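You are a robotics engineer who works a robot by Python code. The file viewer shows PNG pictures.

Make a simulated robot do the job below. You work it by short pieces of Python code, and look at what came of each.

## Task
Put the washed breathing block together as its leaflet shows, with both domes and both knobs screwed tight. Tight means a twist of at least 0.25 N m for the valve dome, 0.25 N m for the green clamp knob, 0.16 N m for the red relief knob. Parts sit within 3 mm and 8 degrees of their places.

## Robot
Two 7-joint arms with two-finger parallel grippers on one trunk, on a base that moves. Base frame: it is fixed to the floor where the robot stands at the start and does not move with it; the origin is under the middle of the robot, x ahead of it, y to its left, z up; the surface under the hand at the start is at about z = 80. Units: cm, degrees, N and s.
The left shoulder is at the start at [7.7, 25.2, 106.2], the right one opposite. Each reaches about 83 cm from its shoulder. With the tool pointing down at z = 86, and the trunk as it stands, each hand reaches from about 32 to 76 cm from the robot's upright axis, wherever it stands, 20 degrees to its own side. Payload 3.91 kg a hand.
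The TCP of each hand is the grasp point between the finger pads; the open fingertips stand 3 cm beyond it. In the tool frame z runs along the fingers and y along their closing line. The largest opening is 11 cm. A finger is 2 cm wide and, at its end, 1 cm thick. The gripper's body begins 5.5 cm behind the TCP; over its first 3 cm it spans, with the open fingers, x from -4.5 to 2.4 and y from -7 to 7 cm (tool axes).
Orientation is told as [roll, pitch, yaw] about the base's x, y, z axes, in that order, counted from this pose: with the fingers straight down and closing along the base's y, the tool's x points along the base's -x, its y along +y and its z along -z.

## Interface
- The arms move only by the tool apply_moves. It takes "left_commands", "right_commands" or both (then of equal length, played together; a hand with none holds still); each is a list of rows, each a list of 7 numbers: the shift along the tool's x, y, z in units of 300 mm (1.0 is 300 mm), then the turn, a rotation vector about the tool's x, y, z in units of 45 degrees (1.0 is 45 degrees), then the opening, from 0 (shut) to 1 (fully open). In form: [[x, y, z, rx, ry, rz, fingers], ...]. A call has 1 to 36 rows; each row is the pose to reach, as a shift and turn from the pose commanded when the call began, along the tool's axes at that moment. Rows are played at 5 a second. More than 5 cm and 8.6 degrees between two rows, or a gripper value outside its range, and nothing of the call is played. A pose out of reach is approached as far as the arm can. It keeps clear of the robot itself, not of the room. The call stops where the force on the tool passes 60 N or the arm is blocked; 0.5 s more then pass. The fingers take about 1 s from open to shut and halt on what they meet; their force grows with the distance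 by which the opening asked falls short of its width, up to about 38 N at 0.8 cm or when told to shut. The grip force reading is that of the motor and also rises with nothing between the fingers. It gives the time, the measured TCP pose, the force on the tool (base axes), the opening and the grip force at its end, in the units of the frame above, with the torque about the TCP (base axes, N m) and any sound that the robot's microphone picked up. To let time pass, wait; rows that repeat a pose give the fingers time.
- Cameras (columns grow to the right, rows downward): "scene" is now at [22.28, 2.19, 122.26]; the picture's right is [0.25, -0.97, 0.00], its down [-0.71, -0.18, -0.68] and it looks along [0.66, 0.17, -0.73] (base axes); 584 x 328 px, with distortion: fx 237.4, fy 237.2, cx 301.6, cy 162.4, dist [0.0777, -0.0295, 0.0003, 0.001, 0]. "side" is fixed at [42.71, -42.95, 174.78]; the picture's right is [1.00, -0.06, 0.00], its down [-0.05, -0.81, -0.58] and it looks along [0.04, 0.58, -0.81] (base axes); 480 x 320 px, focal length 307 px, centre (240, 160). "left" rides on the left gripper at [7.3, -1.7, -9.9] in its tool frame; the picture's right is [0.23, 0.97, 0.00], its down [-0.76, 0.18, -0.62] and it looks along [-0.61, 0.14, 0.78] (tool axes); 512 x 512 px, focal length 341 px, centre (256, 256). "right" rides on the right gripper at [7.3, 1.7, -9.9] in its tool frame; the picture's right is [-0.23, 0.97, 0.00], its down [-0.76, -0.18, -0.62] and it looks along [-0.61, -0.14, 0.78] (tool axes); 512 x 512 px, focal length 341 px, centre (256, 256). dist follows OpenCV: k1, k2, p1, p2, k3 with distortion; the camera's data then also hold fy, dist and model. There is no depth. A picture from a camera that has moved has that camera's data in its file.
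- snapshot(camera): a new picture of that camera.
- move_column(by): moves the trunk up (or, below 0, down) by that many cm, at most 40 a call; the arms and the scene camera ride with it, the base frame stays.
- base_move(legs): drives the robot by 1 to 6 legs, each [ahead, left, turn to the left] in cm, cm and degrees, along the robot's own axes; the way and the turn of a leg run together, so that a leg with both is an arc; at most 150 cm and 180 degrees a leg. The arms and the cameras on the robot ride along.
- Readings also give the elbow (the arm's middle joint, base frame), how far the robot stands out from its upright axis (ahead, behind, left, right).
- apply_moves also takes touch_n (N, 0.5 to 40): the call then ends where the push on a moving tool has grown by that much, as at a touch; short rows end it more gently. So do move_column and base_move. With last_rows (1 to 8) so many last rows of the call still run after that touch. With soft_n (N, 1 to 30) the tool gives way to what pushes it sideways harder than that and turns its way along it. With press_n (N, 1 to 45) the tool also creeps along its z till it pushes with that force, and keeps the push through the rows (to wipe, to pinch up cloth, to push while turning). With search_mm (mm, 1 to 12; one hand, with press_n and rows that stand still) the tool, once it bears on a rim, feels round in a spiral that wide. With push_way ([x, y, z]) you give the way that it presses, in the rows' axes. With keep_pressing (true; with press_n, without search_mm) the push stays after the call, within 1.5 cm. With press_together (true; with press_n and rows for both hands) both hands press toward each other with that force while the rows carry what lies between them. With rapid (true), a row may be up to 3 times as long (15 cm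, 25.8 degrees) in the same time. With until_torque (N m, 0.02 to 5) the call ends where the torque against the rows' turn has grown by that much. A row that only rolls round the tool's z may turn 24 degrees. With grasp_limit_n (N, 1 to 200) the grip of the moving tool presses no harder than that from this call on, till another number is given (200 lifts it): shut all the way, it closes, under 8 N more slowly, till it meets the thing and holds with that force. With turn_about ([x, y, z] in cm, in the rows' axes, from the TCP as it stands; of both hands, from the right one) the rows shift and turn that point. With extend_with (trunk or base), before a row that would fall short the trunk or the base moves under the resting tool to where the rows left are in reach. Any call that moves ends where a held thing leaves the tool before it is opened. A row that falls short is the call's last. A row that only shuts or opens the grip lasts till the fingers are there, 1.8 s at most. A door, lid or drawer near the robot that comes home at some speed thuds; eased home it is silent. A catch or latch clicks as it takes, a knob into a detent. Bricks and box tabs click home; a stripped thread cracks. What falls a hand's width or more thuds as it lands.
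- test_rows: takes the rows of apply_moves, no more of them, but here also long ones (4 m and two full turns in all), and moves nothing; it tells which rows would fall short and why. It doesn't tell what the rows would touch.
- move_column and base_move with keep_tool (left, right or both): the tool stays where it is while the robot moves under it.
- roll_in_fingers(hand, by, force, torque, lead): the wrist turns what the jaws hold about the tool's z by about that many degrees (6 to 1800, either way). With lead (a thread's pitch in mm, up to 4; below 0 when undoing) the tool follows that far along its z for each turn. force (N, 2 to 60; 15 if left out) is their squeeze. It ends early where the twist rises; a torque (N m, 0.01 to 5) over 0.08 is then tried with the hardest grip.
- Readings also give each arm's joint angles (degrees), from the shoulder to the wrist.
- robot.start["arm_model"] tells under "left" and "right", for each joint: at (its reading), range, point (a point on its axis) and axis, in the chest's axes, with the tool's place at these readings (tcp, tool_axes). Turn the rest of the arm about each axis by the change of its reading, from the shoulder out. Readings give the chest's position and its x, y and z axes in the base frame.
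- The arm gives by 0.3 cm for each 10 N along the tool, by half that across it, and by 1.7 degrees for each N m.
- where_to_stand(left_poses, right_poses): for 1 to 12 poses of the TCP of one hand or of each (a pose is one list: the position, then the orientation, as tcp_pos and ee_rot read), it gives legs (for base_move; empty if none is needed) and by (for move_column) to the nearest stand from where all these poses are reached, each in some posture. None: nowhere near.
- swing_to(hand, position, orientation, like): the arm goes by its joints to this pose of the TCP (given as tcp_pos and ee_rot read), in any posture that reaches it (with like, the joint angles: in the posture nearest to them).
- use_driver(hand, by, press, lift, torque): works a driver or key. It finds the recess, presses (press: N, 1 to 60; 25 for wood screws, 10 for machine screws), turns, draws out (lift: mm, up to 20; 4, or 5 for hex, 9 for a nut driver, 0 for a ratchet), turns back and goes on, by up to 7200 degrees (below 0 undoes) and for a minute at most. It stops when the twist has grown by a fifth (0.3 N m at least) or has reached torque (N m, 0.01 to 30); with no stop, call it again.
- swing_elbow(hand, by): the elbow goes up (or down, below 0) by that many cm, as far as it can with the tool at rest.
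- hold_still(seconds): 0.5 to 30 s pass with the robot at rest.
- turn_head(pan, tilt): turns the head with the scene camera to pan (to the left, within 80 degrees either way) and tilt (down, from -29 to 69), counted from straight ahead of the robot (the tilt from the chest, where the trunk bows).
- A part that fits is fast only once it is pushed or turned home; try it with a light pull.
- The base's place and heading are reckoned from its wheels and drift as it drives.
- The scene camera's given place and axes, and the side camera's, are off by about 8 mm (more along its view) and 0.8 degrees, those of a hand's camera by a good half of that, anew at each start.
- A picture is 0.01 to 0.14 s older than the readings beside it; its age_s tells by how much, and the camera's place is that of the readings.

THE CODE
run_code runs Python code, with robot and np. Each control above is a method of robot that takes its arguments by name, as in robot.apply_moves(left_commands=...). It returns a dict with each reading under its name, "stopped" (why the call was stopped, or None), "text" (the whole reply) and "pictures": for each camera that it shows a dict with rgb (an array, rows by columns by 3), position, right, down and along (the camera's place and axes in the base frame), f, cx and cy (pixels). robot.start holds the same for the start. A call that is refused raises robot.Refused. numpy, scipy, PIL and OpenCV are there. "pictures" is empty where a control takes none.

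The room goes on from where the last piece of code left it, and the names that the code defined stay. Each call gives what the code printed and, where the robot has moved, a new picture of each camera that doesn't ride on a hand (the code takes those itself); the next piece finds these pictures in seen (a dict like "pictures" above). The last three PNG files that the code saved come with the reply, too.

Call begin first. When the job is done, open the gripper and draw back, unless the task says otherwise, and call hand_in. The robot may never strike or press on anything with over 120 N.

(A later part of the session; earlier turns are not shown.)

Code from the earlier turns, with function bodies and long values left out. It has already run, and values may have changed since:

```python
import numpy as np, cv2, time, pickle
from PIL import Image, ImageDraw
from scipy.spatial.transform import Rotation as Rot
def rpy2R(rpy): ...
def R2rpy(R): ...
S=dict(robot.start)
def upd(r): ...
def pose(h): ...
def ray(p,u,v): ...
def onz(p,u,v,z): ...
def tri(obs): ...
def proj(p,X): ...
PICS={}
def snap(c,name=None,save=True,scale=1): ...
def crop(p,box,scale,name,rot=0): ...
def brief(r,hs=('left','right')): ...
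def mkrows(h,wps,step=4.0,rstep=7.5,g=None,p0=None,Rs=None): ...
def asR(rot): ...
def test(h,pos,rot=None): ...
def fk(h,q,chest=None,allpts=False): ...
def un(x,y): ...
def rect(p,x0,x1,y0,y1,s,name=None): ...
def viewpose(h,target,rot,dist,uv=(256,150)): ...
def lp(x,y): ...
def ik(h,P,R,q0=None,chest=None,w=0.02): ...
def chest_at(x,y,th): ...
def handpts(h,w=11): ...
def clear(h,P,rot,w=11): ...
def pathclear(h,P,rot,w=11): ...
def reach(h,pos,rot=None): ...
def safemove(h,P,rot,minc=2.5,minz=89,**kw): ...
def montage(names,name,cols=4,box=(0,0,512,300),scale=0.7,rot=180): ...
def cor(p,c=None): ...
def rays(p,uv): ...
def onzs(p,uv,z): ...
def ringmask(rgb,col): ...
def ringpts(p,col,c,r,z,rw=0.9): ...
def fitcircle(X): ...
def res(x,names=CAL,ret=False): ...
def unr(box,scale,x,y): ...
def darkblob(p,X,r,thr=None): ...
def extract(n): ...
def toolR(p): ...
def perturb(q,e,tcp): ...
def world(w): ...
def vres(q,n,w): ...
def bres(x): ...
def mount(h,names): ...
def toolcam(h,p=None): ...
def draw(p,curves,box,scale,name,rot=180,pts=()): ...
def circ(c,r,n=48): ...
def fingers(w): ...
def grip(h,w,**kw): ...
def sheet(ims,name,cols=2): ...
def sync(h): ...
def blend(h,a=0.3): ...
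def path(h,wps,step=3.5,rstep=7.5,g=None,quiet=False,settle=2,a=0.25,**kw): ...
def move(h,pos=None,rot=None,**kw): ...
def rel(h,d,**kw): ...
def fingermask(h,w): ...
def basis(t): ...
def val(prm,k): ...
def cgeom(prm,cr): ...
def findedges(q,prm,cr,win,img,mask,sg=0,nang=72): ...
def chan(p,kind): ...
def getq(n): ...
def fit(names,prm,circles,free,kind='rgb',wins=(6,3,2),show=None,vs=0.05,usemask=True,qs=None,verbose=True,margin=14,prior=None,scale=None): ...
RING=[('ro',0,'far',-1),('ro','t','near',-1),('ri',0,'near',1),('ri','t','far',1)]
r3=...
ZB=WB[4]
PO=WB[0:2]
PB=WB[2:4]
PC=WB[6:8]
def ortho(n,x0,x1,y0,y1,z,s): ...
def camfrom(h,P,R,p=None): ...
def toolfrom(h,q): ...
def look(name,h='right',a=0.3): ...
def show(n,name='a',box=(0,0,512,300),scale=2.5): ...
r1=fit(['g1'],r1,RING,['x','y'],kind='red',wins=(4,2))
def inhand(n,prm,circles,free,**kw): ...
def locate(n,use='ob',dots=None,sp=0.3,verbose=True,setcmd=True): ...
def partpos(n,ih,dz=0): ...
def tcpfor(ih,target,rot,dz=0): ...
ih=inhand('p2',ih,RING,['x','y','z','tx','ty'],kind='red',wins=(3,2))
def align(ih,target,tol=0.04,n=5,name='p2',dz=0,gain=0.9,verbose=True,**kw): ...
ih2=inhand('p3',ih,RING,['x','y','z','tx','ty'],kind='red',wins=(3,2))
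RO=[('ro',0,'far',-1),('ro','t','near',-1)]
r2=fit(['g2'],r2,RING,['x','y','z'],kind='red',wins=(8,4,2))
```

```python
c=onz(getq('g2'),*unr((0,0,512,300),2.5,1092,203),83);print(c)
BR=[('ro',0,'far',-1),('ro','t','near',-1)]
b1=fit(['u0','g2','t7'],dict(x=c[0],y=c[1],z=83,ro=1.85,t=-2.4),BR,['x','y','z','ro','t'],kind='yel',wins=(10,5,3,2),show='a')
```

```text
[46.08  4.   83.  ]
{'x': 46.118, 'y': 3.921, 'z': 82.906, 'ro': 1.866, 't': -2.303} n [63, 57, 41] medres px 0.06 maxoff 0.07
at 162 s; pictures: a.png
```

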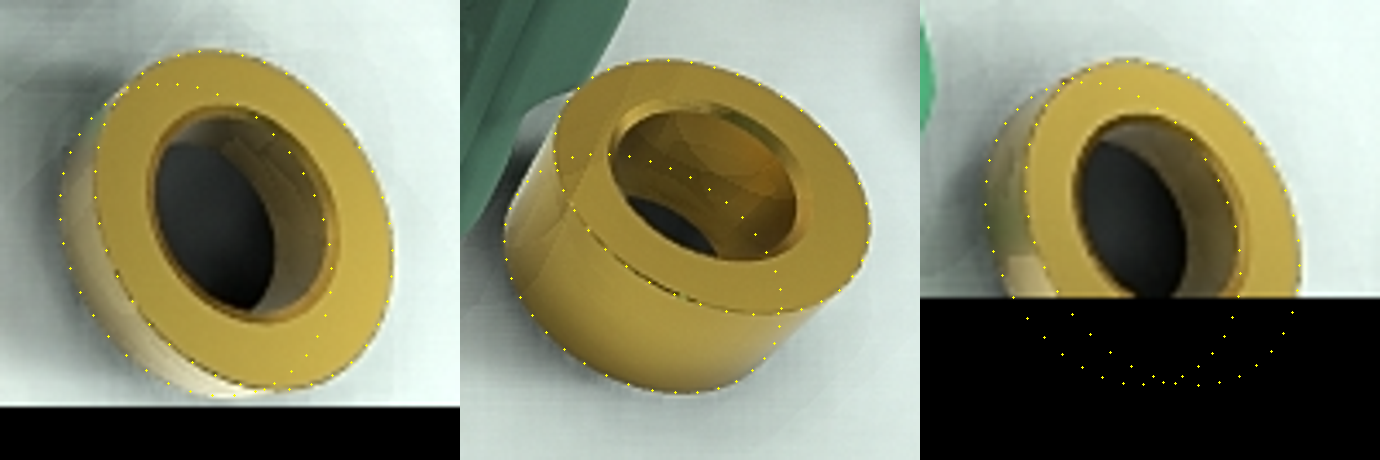

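```python
move('right',[r2['x']-0.05,r2['y'],r2['z']+2.6],step=0.4,touch_n=4,quiet=True,a=0)
r=grip('right',0,grasp_limit_n=12);brief(r,('right',))
rel('right',[0.3,0,2.3],step=0.6,quiet=True)
path('right',[([50,13,89],None),([56,22,93],None)],step=2,quiet=True)
look('h1');ih=inhand('h1',dict(r1,x=0,y=0,z=-2.6,tx=0,ty=0),RING,['x','y','z','tx','ty'],kind='red',wins=(8,4,2))
rot=[0,0,30]
path('right',[([53,34,94],[0,0,15]),(tcpfor(ih,[*PO,89.5],rot),rot)],quiet=True)
look('p1');locate('p1')
move('right',tcpfor(ih,[*PO,86.9],rot),rot,step=1,quiet=True,a=0)
align(ih,[*PO,86.8])
show('p2')
```

```text
t=164.7 stopped=None
 right: pos=[47.17, 11.76, 84.23] rot=[-0.2, -0.1, -1.8] F=[0.3, 0.6, 1.0] T=[0.01, -0.01, 0.0] w=6.14 gf=10.0 q=[82.1, 98.4, -92.7, 141.4, -115.7, 65.7, -99.3]
 left_mean force: [-0.13, -0.24, 0.12]
 right_mean force: [0.14, -0.07, -0.03]
 right joints allow a turn about the tool's z of: [270.0, -70.0]
{'x': 0.008, 'y': -0.038, 'z': -2.666, 'ro': 3.057, 'ri': 2.448, 't': -0.269, 'tx': -0.008, 'ty': 0.026} n [122] medres px 0.25 maxoff 0.0
locate p1 shift [ 0.05 -0.   -0.06] rot [-0.   -0.    0.22] {'o': 46, 'b': 10} [] res 0.09
align 0 [-0.05  0.03  0.26] rpy [ 0.38 -0.12 29.71]
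align 1 [-0.06 -0.07 -0.05] rpy [ 0.31 -0.08 29.76]
align 2 [ 0.04  0.03 -0.01] rpy [ 0.32 -0.11 29.73]
align 3 [0.03 0.04 0.12] rpy [ 0.32 -0.03 29.81]
align 4 [ 0.03 -0.06 -0.  ] rpy [ 0.3  -0.11 29.81]
at 174 s; pictures: scene, side, a.png
```

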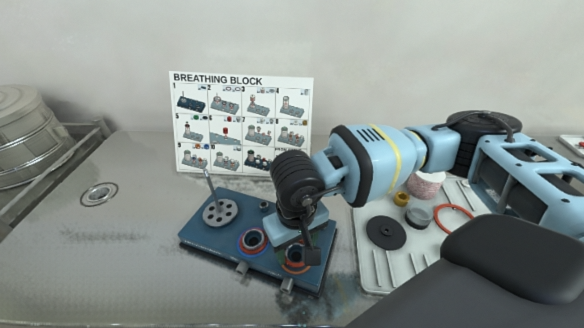

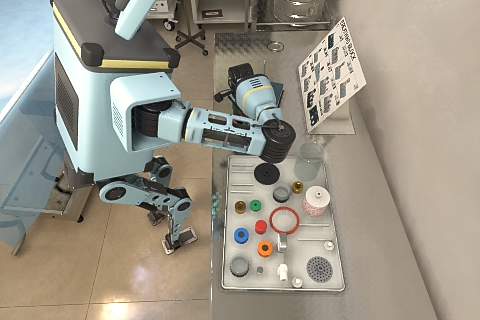

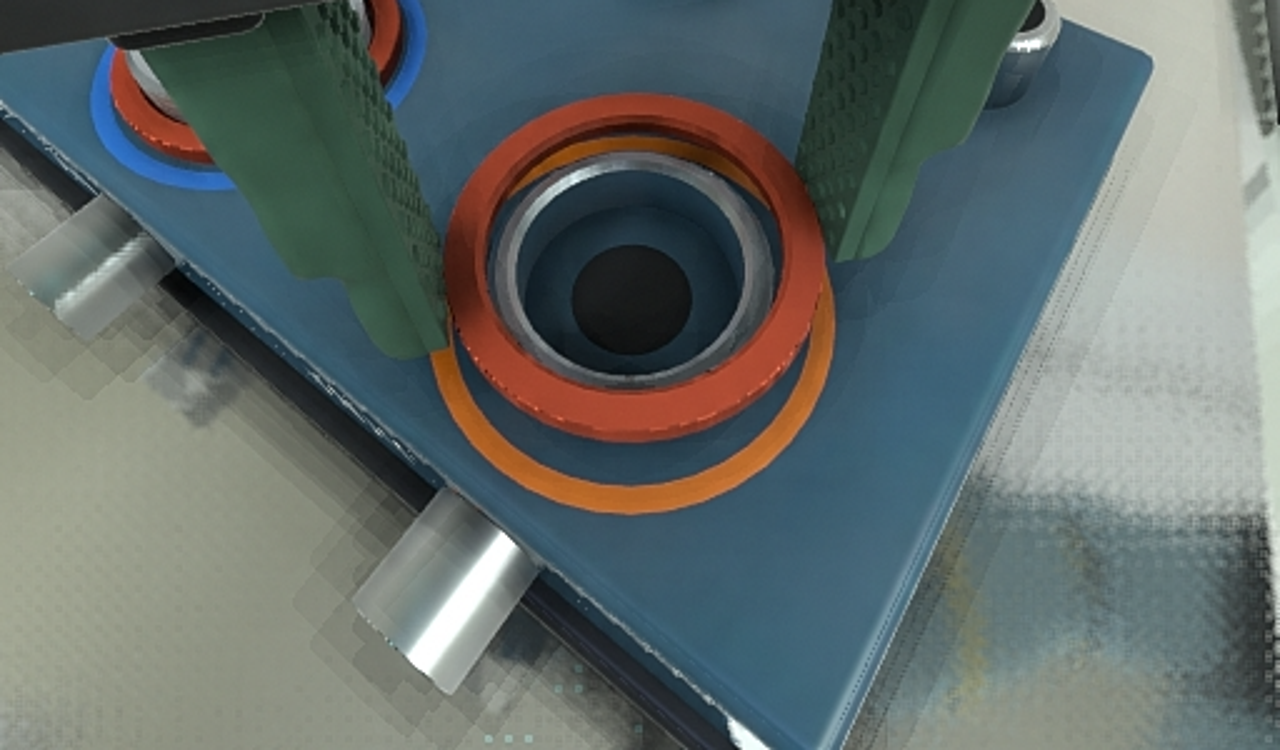

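```python
P=PICS['p2']['P'];rel('right',[-0.015,0.03,ZB+3.04-P[2]],step=0.15,touch_n=3,a=0)
look('p3',a=0);locate('p3');ih2=inhand('p3',ih,RO,['x','y','z','tx','ty'],kind='red',wins=(3,2));print(partpos('p3',ih2)-[*PO,ZB],PICS['p3']['P'])
if PICS['p3']['P'][2]<ZB+3.2 and abs(ih2['tx'])<0.08:
    rel('right',[0,0,0.05],quiet=True,a=0,settle=0)
    grip('right',7.3)
    rel('right',[0,0,7],quiet=True,step=2)
    look('k2');locate('k2');show('k2','a')
    path('right',[([58,28,100],[0,0,10])],quiet=True)
else: show('p3')
for P,rot in [([36,60,92],[0,-45,-40]),([38,62,90],[0,-50,-45]),([36,55,92],[0,-45,-20])]:
    print(P,rot,reach('left',P,rot))
```

```text
t=176.9 stopped=stopped in row 12 (right hand): the force on the tool changed by as much as was asked; the commanded pose now lies on the row's line, as far along as the tool got
 right: pos=[47.97, 39.71, 88.09] rot=[0.3, -0.1, 29.9] F=[-0.2, -0.1, 0.6] T=[0.01, 0.01, 0.02] w=6.14 gf=9.9 q=[96.8, 43.7, -88.2, 123.2, -106.0, 88.0, -99.8]
 right joints allow a turn about the tool's z of: [280.0, -70.0]
 stopped in row 12 (right hand): the force on the tool changed by as much as was asked; the commanded pose now lies on the row's line, as far along as the tool got
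locate p3 shift [0. 0. 0.] rot [0. 0. 0.] {} [] res None
{'x': -0.004, 'y': -0.019, 'z': -2.557, 'ro': 3.057, 'ri': 2.448, 't': -0.269, 'tx': -0.075, 'ty': 0.032} n [39] medres px 0.11 maxoff 0.0
[-0.03  0.    0.71] [47.97 39.71 88.09]
[36, 60, 92] [0, -45, -40] (True, 'every row is in reach')
[38, 62, 90] [0, -50, -45] (True, 'every row is in reach')
[36, 55, 92] [0, -45, -20] (False, 'left hand would fall short: row 5, 6, 7 (row 5: joint 4 at its end (1 is at the shoulder); short by 5.7 cm and 8.0 degrees; another posture of the arm reaches the last pose; with extend_with the robot looks for a place from which the rows are in reach)')
at 177 s; pictures: scene, side, a.png
```

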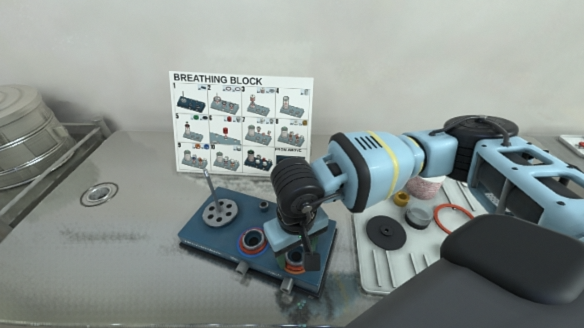

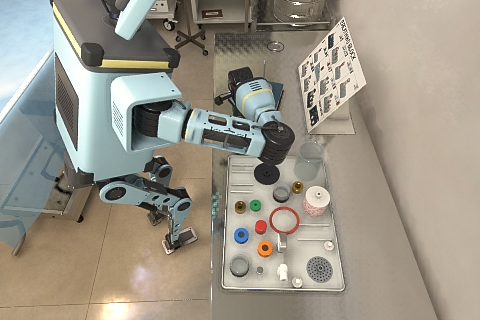

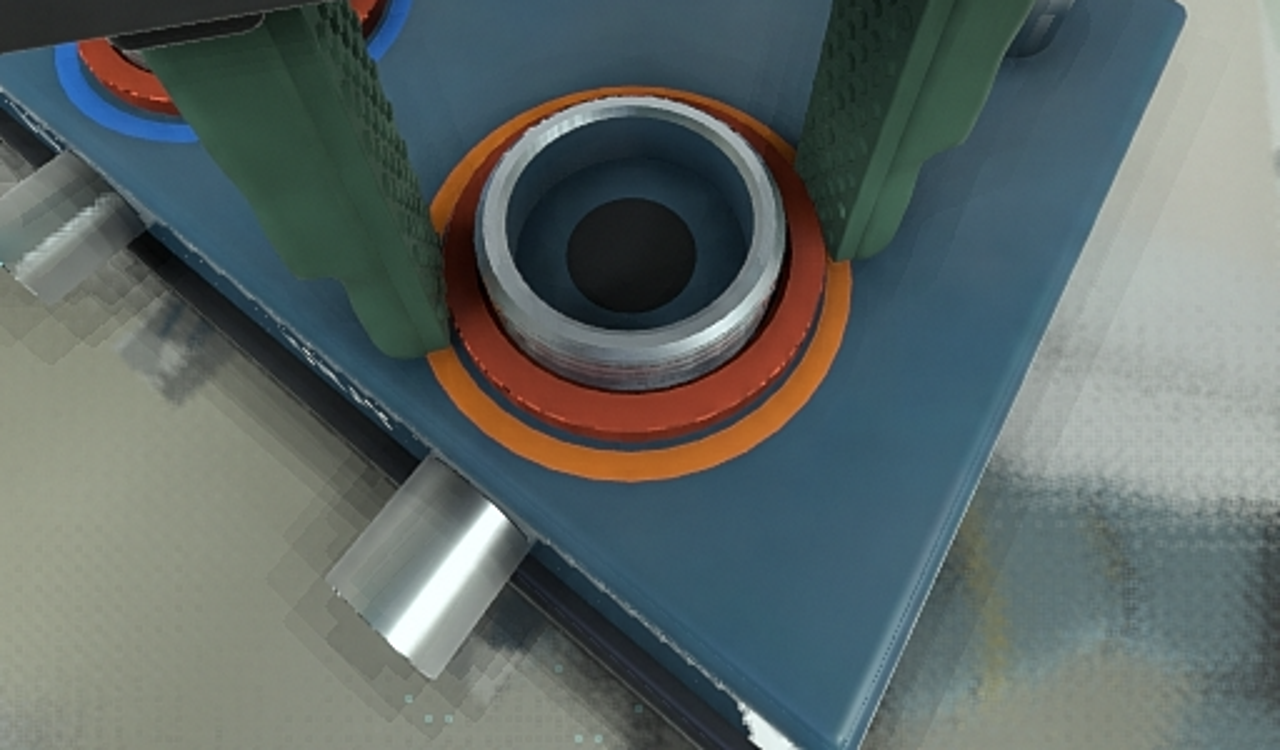

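```python
grip('right',7.3)
rel('right',[0,0,7],quiet=True,step=2)
look('k2');locate('k2');show('k2','a')
path('right',[([58,28,100],[0,0,10])],quiet=True)
sync('left')
path('left',[([34,70,104],[0,-35,-20]),([38,62,92],[0,-48,-45])])
p=snap('left','L1',save=False);show('L1','b')
```

```text
locate k2 shift [ 0.13  0.01 -0.08] rot [-0.02  0.    0.54] {'o': 12, 'b': 12} [] res 0.53
t=184.2 stopped=None
 left: pos=[38.21, 61.85, 92.29] rot=[0.3, -48.0, -45.5] F=[0.3, -0.1, -0.2] T=[-0.01, -0.01, -0.01] w=11.02 gf=0.1 q=[121.2, 48.4, -120.6, 125.5, -107.9, 18.8, -172.4]
 left_mean force: [0.45, 0.63, -0.14]
 right_mean force: [-0.16, -0.26, -0.11]
 left joints allow a turn about the tool's z of: [60.0, -360.0]
at 184 s; pictures: scene, side, a.png, b.png
```

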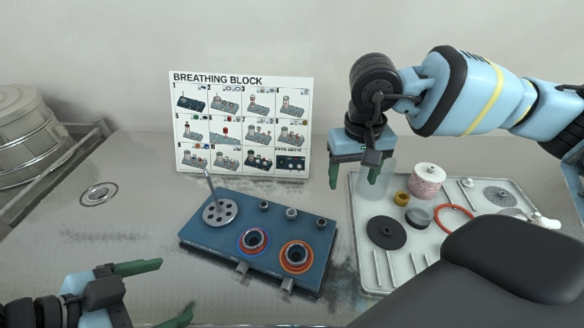

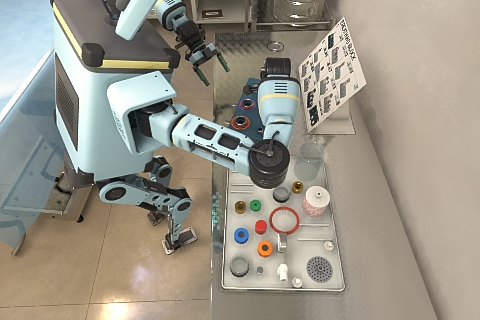

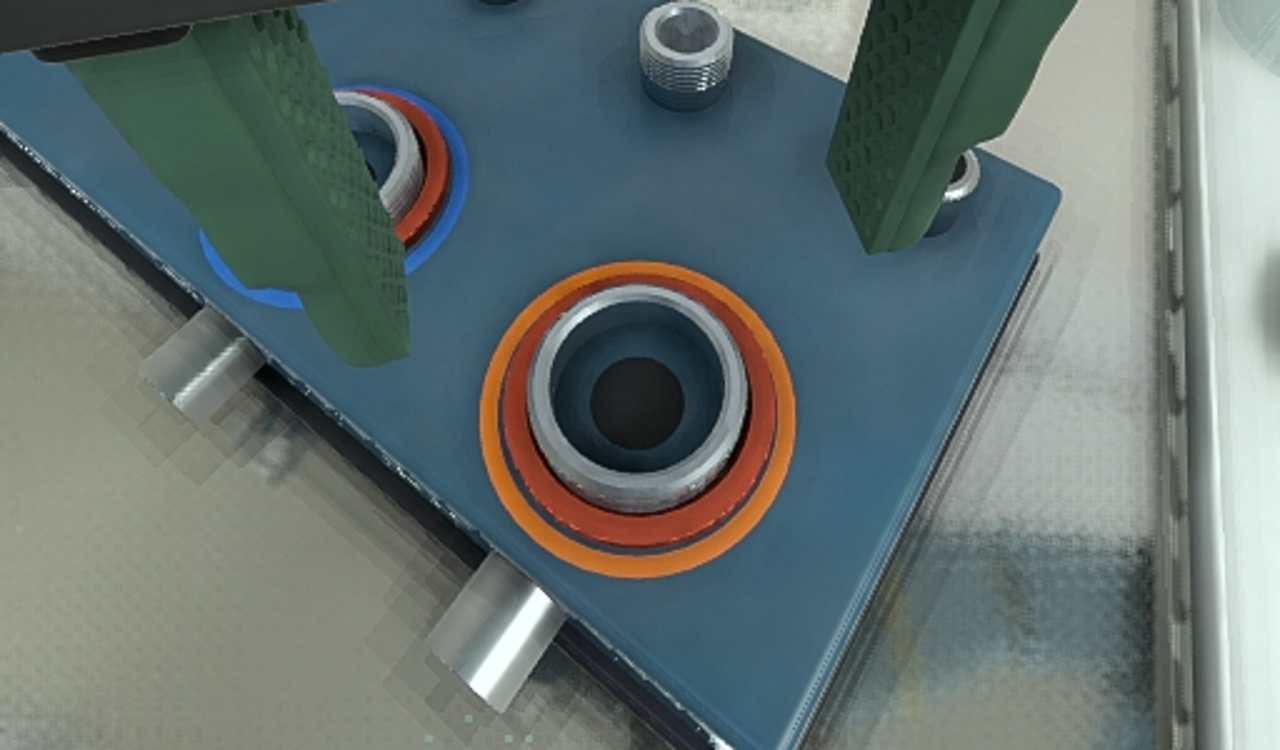

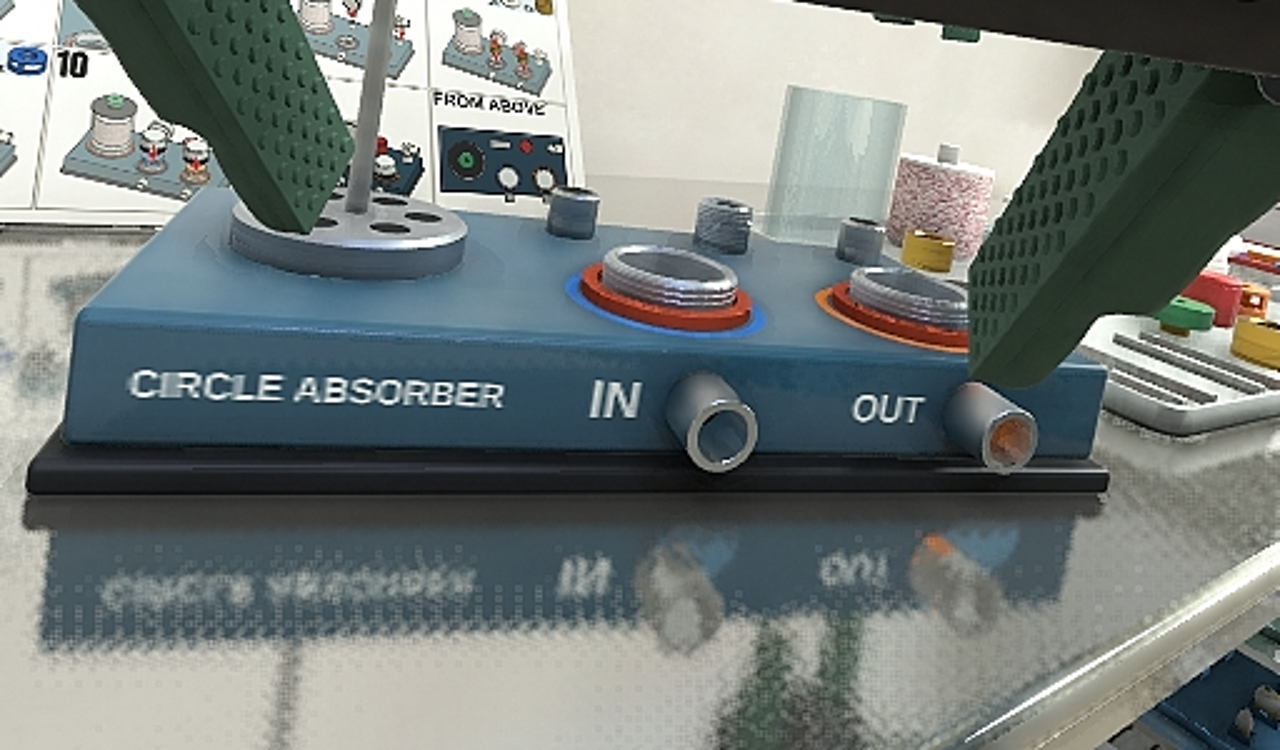

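```python
grip('right',11)
move('right',[61,-1,102],[0,0,-20],quiet=True)
look('v0')
move('right',[59,-2,102],[0,0,-75],quiet=True)
look('v1')
move('right',[61,-1,100],[0,0,-124])
look('v2')
def grid(n,x0,x1,y0,y1,z,s):
    im=ortho(n,x0,x1,y0,y1,z,s);d=ImageDraw.Draw(im)
    for x in range(int(np.ceil(x0/2))*2,int(x1)+1,2):
        d.text((2,(x1-x)*s-5),str(x),fill=(255,0,255))
        for y in range(int(np.ceil(y0/2))*2,int(y1)+1,2):
            u,v=(y1-y)*s,(x1-x)*s;d.ellipse([u-1,v-1,u+1,v+1],fill=(255,0,255))
    for y in range(int(np.ceil(y0/2))*2,int(y1)+1,2): d.text(((y1-y)*s-5,2),str(y),fill=(255,0,255))
    return im
sheet([grid(n,48,76,-16,12,81.0,25) for n in('v0','v2')],'a')
montage(['v0','v1','v2'],'b',cols=2,scale=1.4)
```

```text
t=191.5 stopped=None
 right: pos=[61.11, -1.08, 100.0] rot=[-0.2, -0.1, -124.1] F=[0.6, 0.4, -0.4] T=[-0.02, 0.0, 0.01] w=10.99 gf=0.1 q=[102.6, 107.0, -76.8, 111.6, -86.0, 90.9, -20.4]
 left_mean force: [0.12, -0.23, 0.34]
 right_mean force: [0.41, 0.17, -0.17]
 right joints allow a turn about the tool's z of: [190.0, -150.0]
at 192 s; pictures: scene, side, a.png, b.png
```

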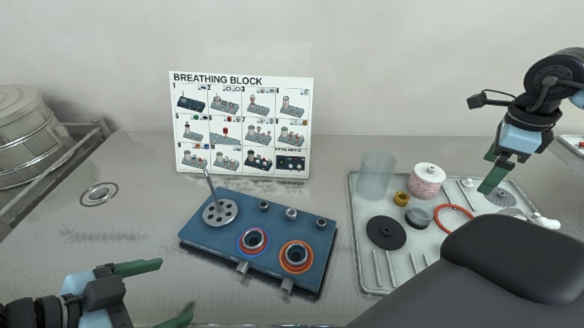

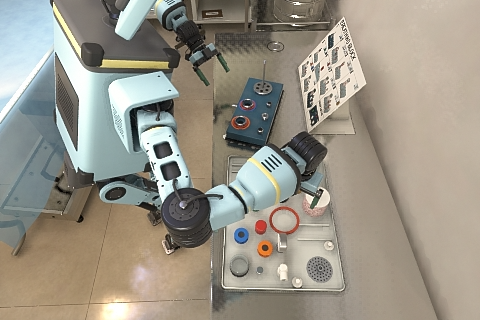

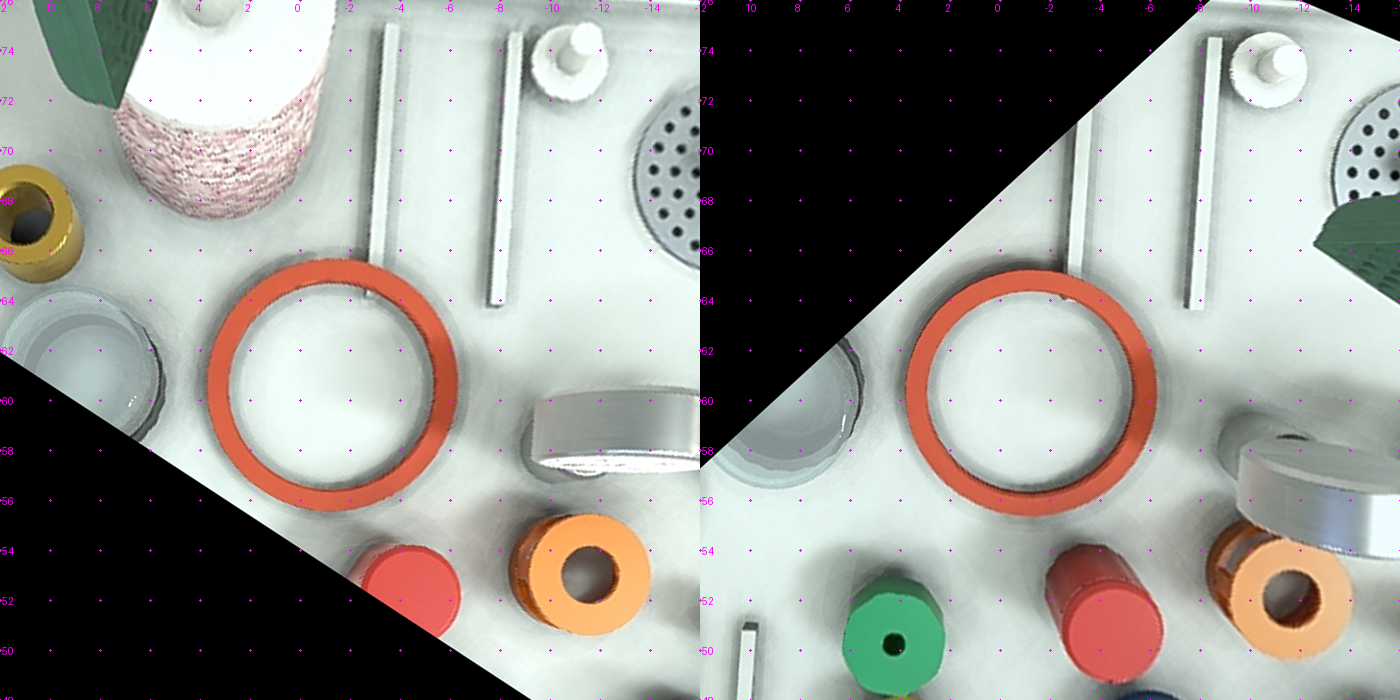

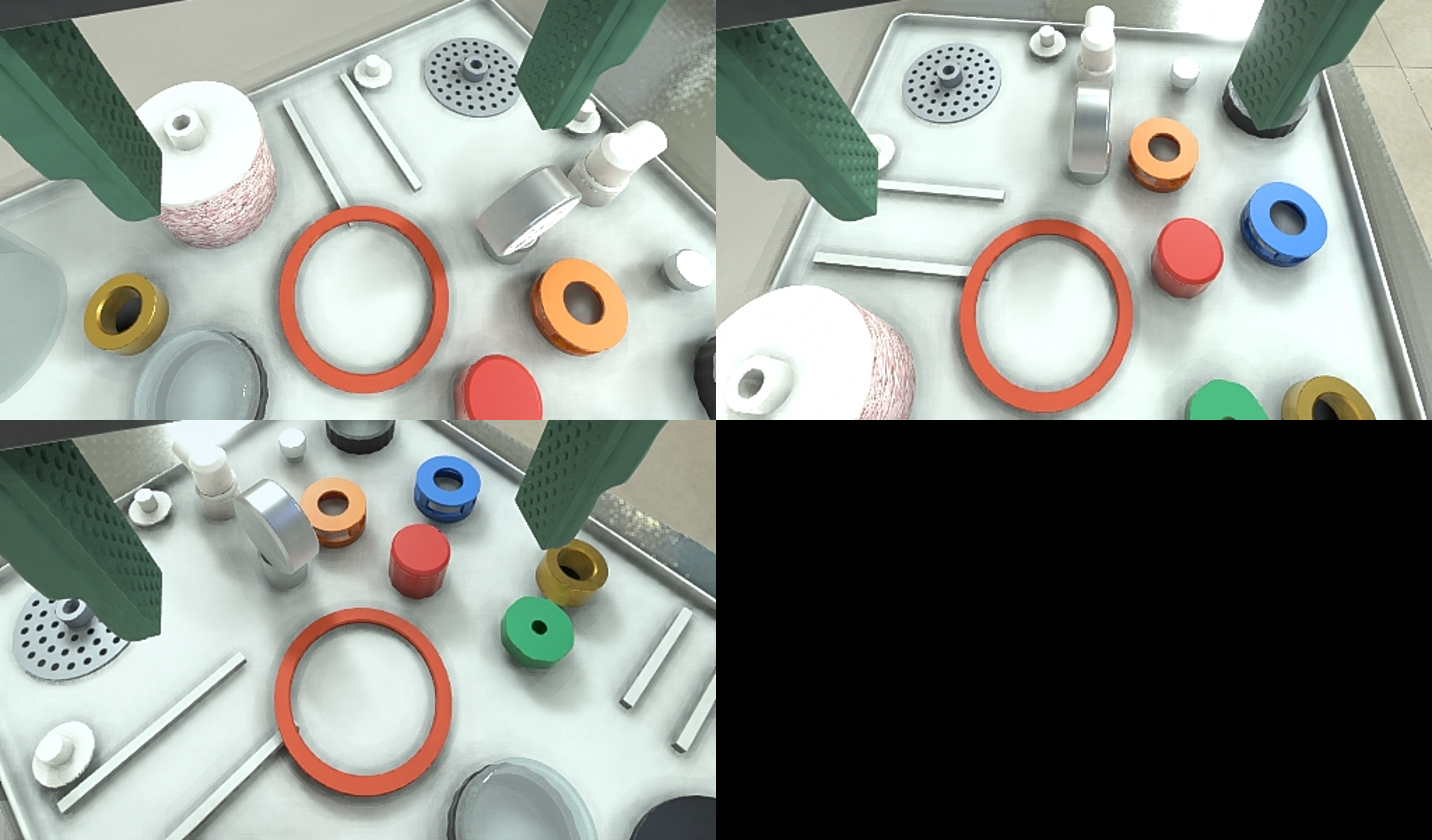

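```python
r3=fit(['v0','v1','v2'],r3,RING,['x','y','z','tx','ty'],kind='red',wins=(5,3,2))
def tiltR(prm,yaw):
    n=basis((prm['tx'],prm['ty']))[2];ax=np.cross([0,0,1],n)
    return Rot.from_rotvec(ax/np.linalg.norm(ax)*np.arcsin(np.linalg.norm(ax))).as_matrix()@rpy2R([0,0,yaw]),n
Rg,n3=tiltR(r3,-132);print(R2rpy(Rg))
c3=np.array([r3['x'],r3['y'],r3['z']])
move('right',c3+n3*11,Rg,quiet=True)
move('right',c3+n3*5,Rg,step=1,touch_n=4)
look('g3');r3b=fit(['g3'],r3,RING,['x','y','z'],kind='red',wins=(5,3,2),vs=0.001);show('g3')
```

```text
{'x': 60.42, 'y': -1.214, 'z': 81.088, 'ro': 4.988, 'ri': 4.133, 't': -0.239, 'tx': -0.064, 'ty': 0.021} n [138, 133, 139] medres px 0.08 maxoff 0.15
[   3.52    1.57 -131.95]
t=195.7 stopped=None
 right: pos=[60.06, -1.12, 86.04] rot=[3.8, 1.7, -131.7] F=[0.4, -0.2, -0.6] T=[0.01, 0.01, 0.01] w=10.99 gf=0.0 q=[98.1, 104.9, -99.5, 113.2, -100.0, 63.7, -6.9]
 left_mean force: [-0.14, -0.09, -0.47]
 right_mean force: [0.02, 0.28, 0.25]
 right joints allow a turn about the tool's z of: [180.0, -160.0]
{'x': 60.438, 'y': -1.285, 'z': 81.084, 'ro': 4.988, 'ri': 4.133, 't': -0.239, 'tx': -0.064, 'ty': 0.021} n [139] medres px 0.26 maxoff 0.0
at 196 s; pictures: scene, side, a.png
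```

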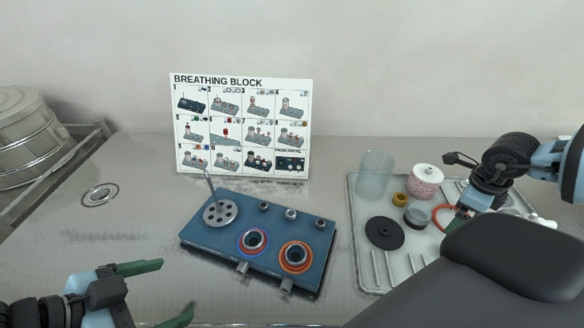

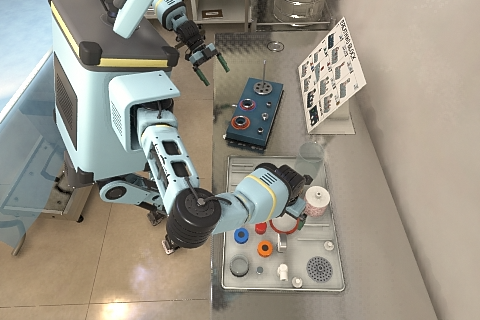

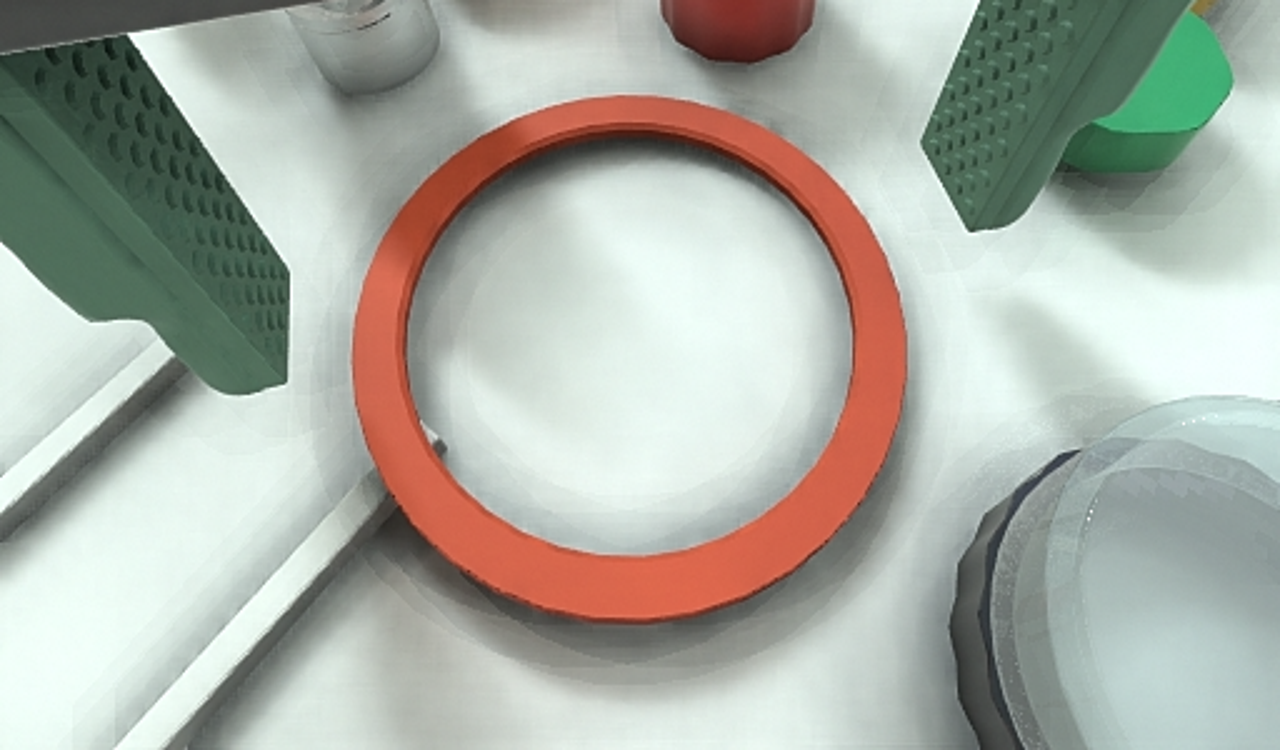

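```python
c3=np.array([r3b['x'],r3b['y'],r3b['z']])
move('right',c3+n3*3.3,Rg,step=0.5,touch_n=3,quiet=True)
move('right',c3+n3*2.35,Rg,step=0.1,touch_n=3)
look('g3');ih=inhand('g3',dict(r3,x=0,y=0,z=-2.6,tx=0,ty=0),RING,['x','y','z','tx','ty'],kind='red',wins=(8,4,2));show('g3')
```

```text
t=199.4 stopped=stopped in row 9 (right hand): the force on the tool changed by as much as was asked; the commanded pose now lies on the row's line, as far along as the tool got
 right: pos=[60.23, -1.21, 83.74] rot=[3.3, 1.7, -132.0] F=[0.3, -0.1, 0.0] T=[0.05, 0.03, -0.01] w=10.99 gf=0.0 q=[96.2, 102.5, -101.6, 110.6, -100.6, 59.9, -6.4]
 right joints allow a turn about the tool's z of: [180.0, -160.0]
 stopped in row 9 (right hand): the force on the tool changed by as much as was asked; the commanded pose now lies on the row's line, as far along as the tool got
{'x': 0.068, 'y': -0.068, 'z': -2.73, 'ro': 4.988, 'ri': 4.133, 't': -0.239, 'tx': -0.005, 'ty': -0.011} n [131] medres px 0.29 maxoff 0.0
at 199 s; pictures: scene, side, a.png
```

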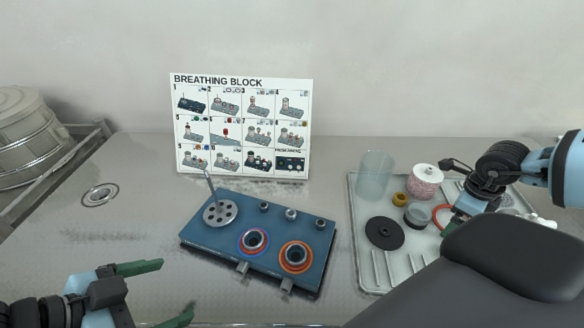

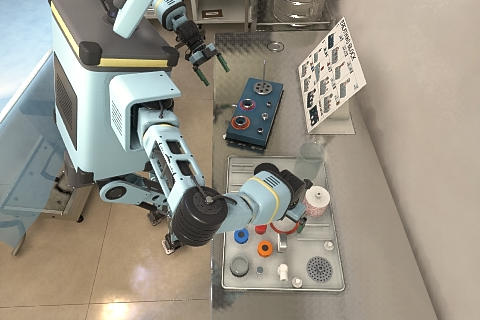

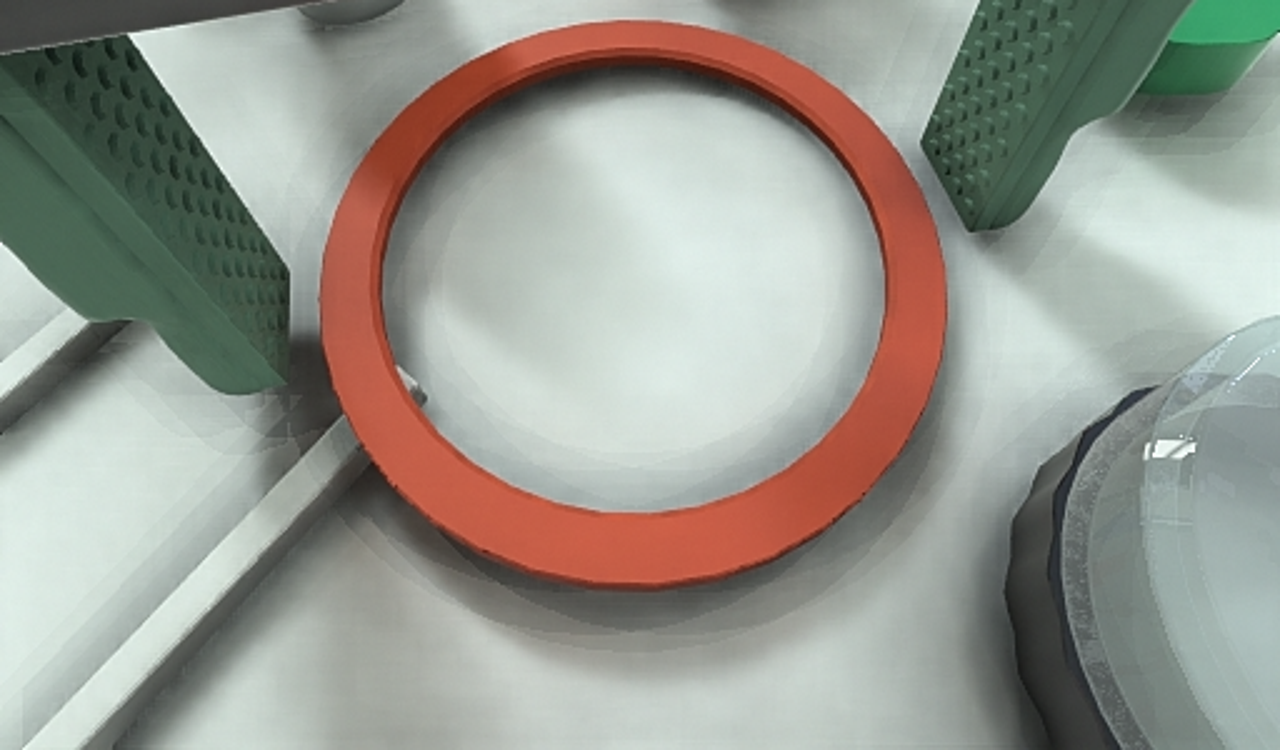

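```python
rel('right',-n3*0.06,quiet=True,a=0,settle=1)
r=grip('right',0,grasp_limit_n=15);brief(r,('right',))
rel('right',[0,0,1.5],step=0.3,quiet=True)
look('h1');ih=inhand('h1',ih,RING,['x','y','z','tx','ty'],kind='red',wins=(8,4,2));show('h1');print(S['right_gripper_width'],S['right_grip_force'])
```

```text
t=201.3 stopped=None
 right: pos=[60.2, -1.16, 83.7] rot=[3.4, 1.6, -131.9] F=[0.8, -0.5, 2.9] T=[0.09, 0.15, 0.03] w=9.82 gf=13.6 q=[96.0, 102.5, -101.6, 110.7, -100.7, 59.8, -6.3]
 left_mean force: [0.15, 0.29, -0.12]
 right_mean force: [-0.63, -0.13, 2.99]
 right joints allow a turn about the tool's z of: [180.0, -160.0]
{'x': 0.066, 'y': -0.059, 'z': -2.657, 'ro': 4.988, 'ri': 4.133, 't': -0.239, 'tx': 0.016, 'ty': -0.008} n [124] medres px 0.39 maxoff 0.0
9.82 13.6
at 203 s; pictures: scene, side, a.png
```

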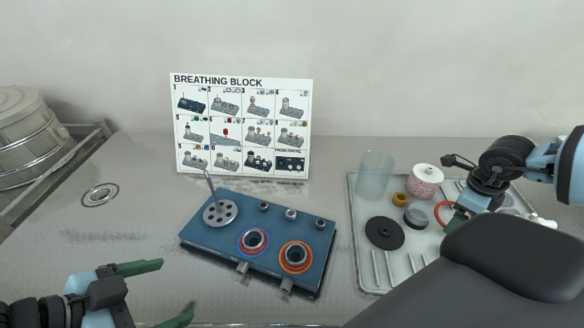

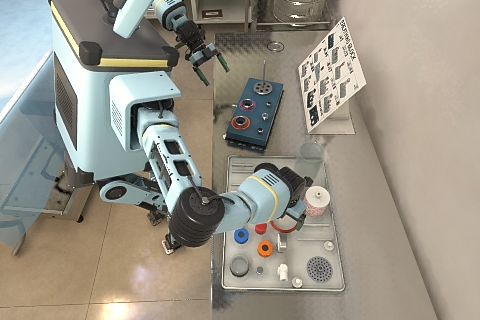

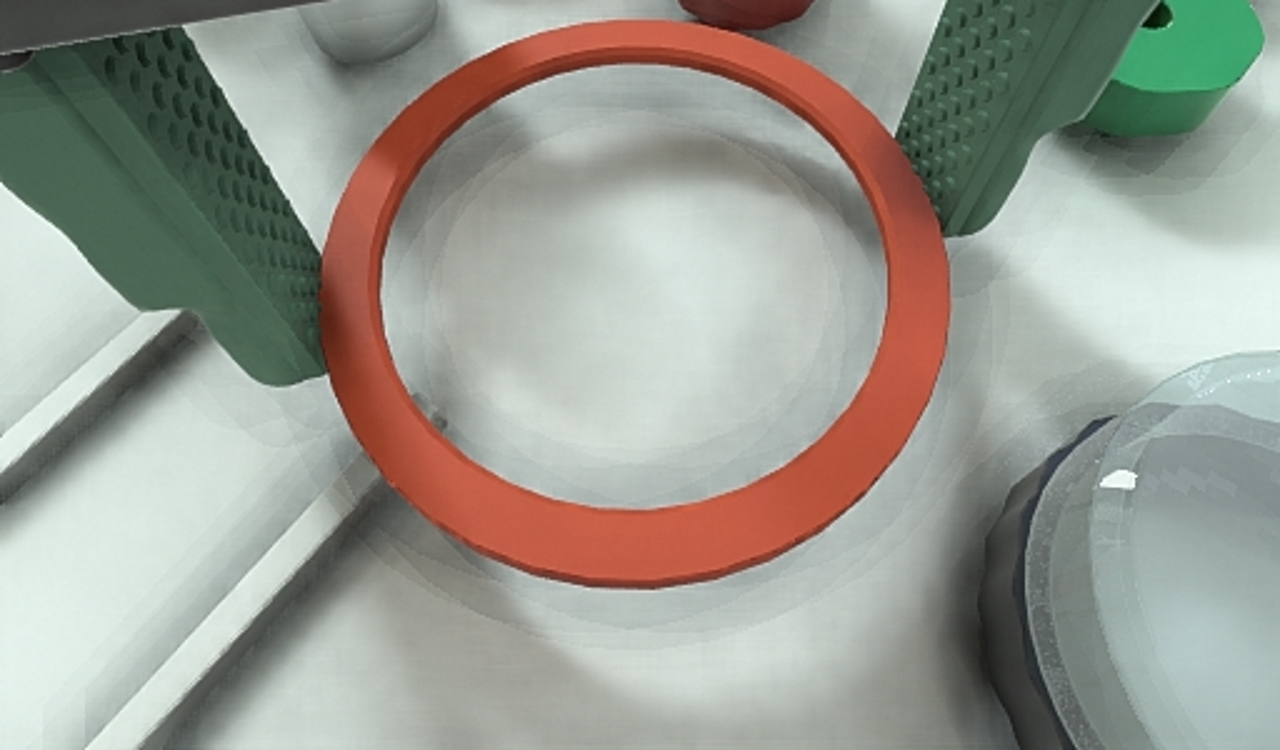

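```python
path('right',[([60,-1,97],None)],step=1.5,quiet=True)
path('right',[([60,10,101],[0,0,-50]),([58,30,103],[0,0,10]),([50,46,103],[0,0,50])],step=2.5,rstep=7)
ims=[]
for n in('d0','d1','d5','d6','d8','d10'):
    q=getq(n);X=np.array([*PC,100.]);u,v=proj(q,X)[0];box=(int(u)-25,int(v)-25,int(u)+25,int(v)+25)
    ims.append(draw(q,[circ(X,0.38,24),circ(X-[0,0,1],0.38,24)],box,9,None))
sheet(ims,'a',3)
move('left',[36,66,100],[0,-58,-45])
snap('left','L2',save=False);show('L2','b')
```

```text
t=211.5 stopped=None
 right: pos=[50.04, 46.02, 102.82] rot=[-0.3, 0.1, 50.1] F=[-0.3, -1.0, -0.1] T=[-0.03, -0.02, -0.01] w=9.82 gf=13.1 q=[110.6, 32.7, -77.7, 111.4, -88.5, 101.0, -121.1]
 left_mean force: [0.51, -0.14, 0.06]
 right_mean force: [-0.03, 0.52, 0.18]
 right joints allow a turn about the tool's z of: [290.0, -50.0]
t=213.1 stopped=None
 left: pos=[36.04, 65.92, 100.05] rot=[0.1, -57.9, -45.2] F=[-0.6, 0.5, -0.1] T=[-0.05, -0.03, 0.04] w=11.02 gf=0.0 q=[148.7, 51.3, -146.5, 128.5, -165.1, -8.0, -109.2]
 left_mean force: [-0.39, 0.04, 0.15]
 right_mean force: [0.67, 0.03, -0.42]
 left joints allow a turn about the tool's z of: [60.0, -280.0]
at 213 s; pictures: scene, side, a.png, b.png
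```

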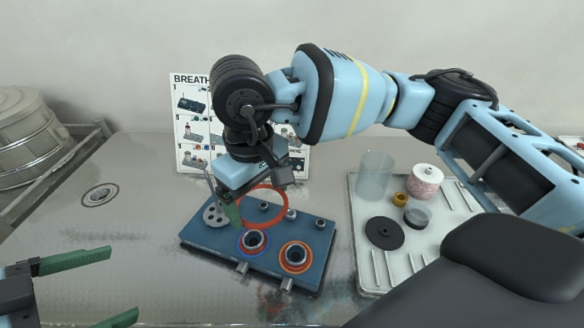

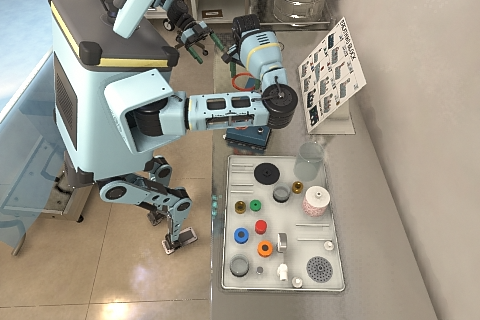

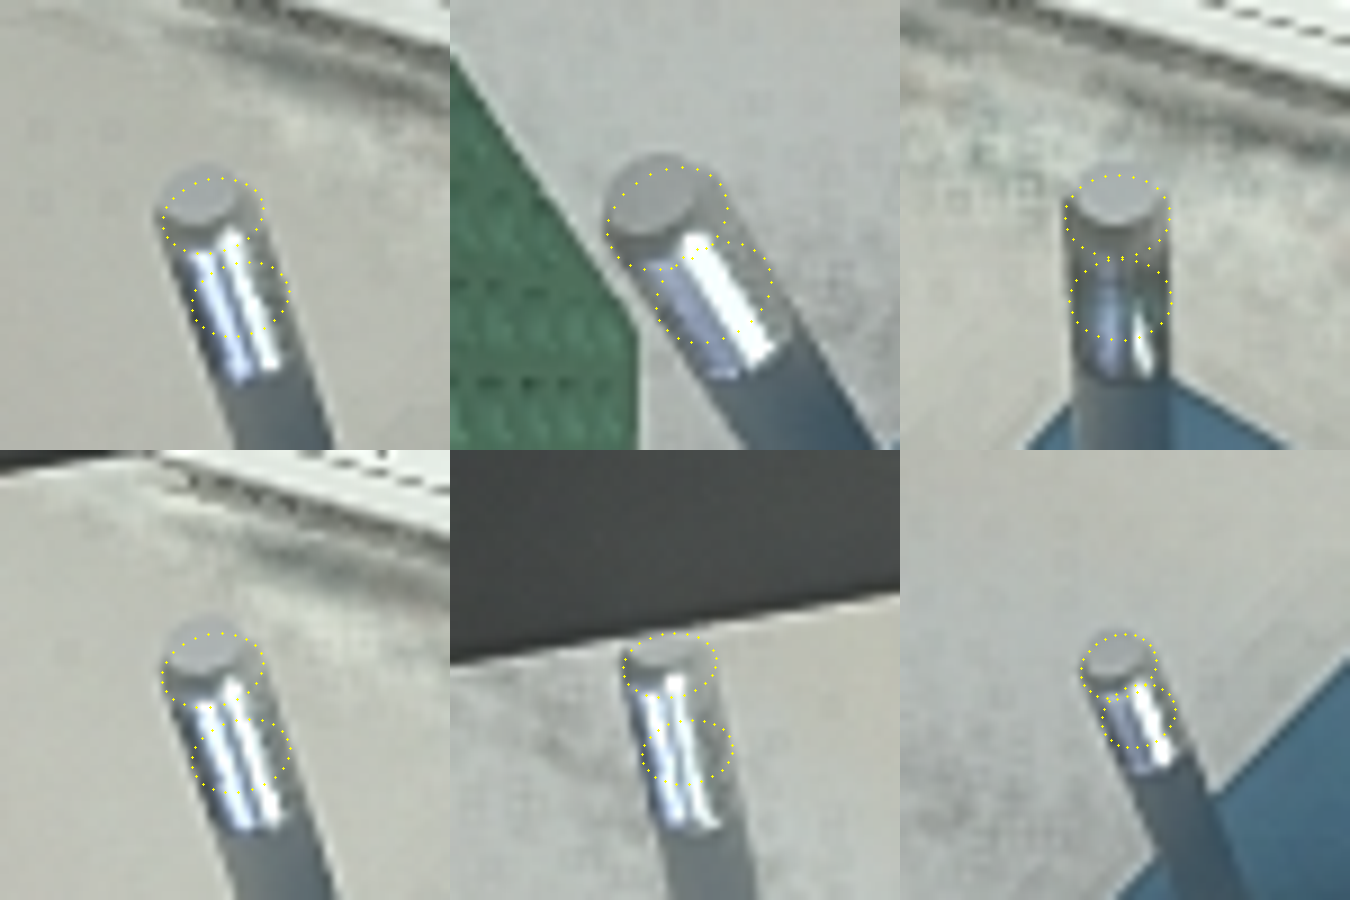

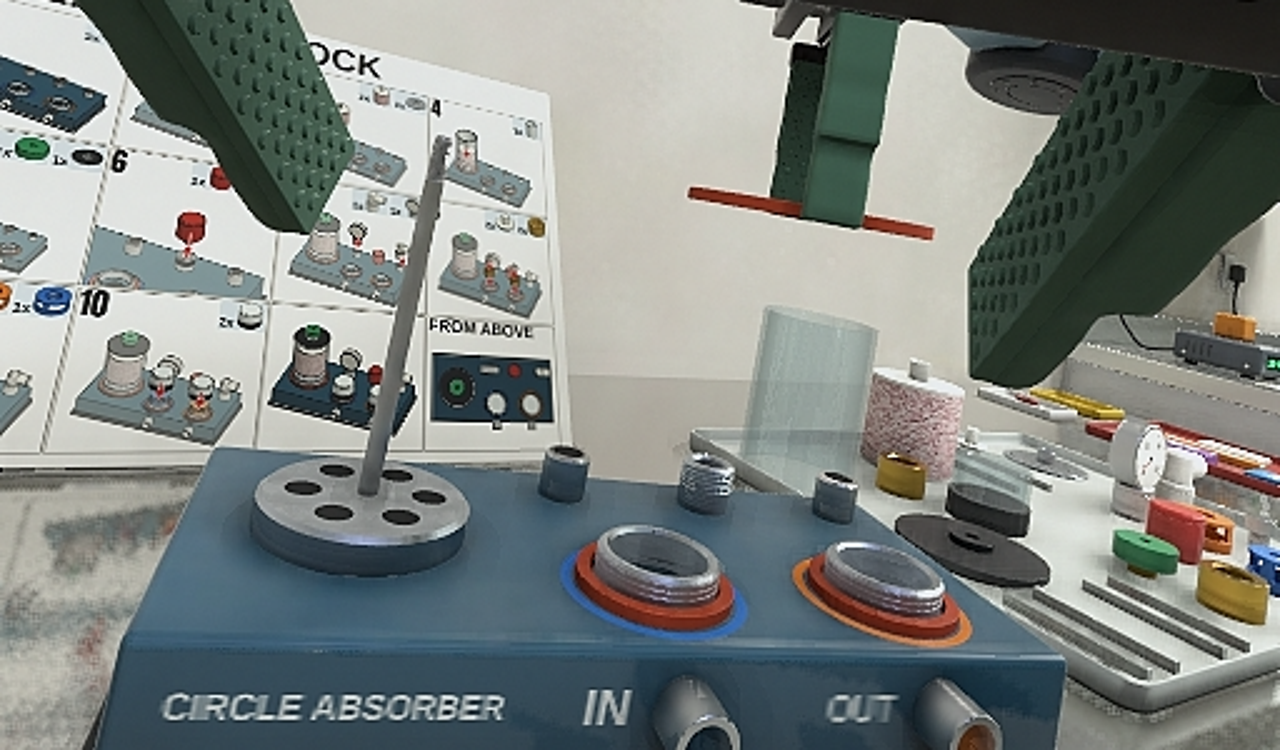

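```python
ZROD=100.25
move('left',[33,69,104],[0,-68,-45],quiet=True)
move('right',[50,46,94],[0,0,50],quiet=True)
pl=snap('left','L3',save=False)
Pr,Rr_=pose('right')
def toolbox(P,R,x0,x1,y0,y1,z0,z1):
    c=lambda x,y,z:P+R@np.array([x,y,z])
    return [np.array([c(x0,y,z0),c(x1,y,z0),c(x1,y,z1),c(x0,y,z1),c(x0,y,z0)]) for y in(y0,y1)]
draw(cor(pl),toolbox(Pr,Rr_,-4.5,2.4,-7,7,-5.5,-8.5)+toolbox(Pr,Rr_,-1,1,-5,5,-5.5,3),(0,0,512,330),2.7,'a')
p=snap('scene','s',save=False);draw(p,toolbox(Pr,Rr_,-4.5,2.4,-7,7,-5.5,-8.5),(160,60,340,260),5,'b',rot=0)
```

```text
t=213.8 stopped=None
 left: pos=[35.37, 66.73, 101.24] rot=[0.2, -61.5, -45.2] F=[0.5, -1.0, -0.5] T=[-0.01, 0.0, 0.01] w=11.02 gf=0.1 q=[149.2, 55.6, -146.5, 129.0, -165.0, -10.7, -111.2]
 left hand out of reach, approached as far as the arm can: row 1 (row 1: joint 3, 5 at its end (1 is at the shoulder); short by 1.2 cm and 1.0 degrees)
 left joints allow a turn about the tool's z of: [60.0, -280.0]
at 215 s; pictures: scene, side, a.png, b.png
```

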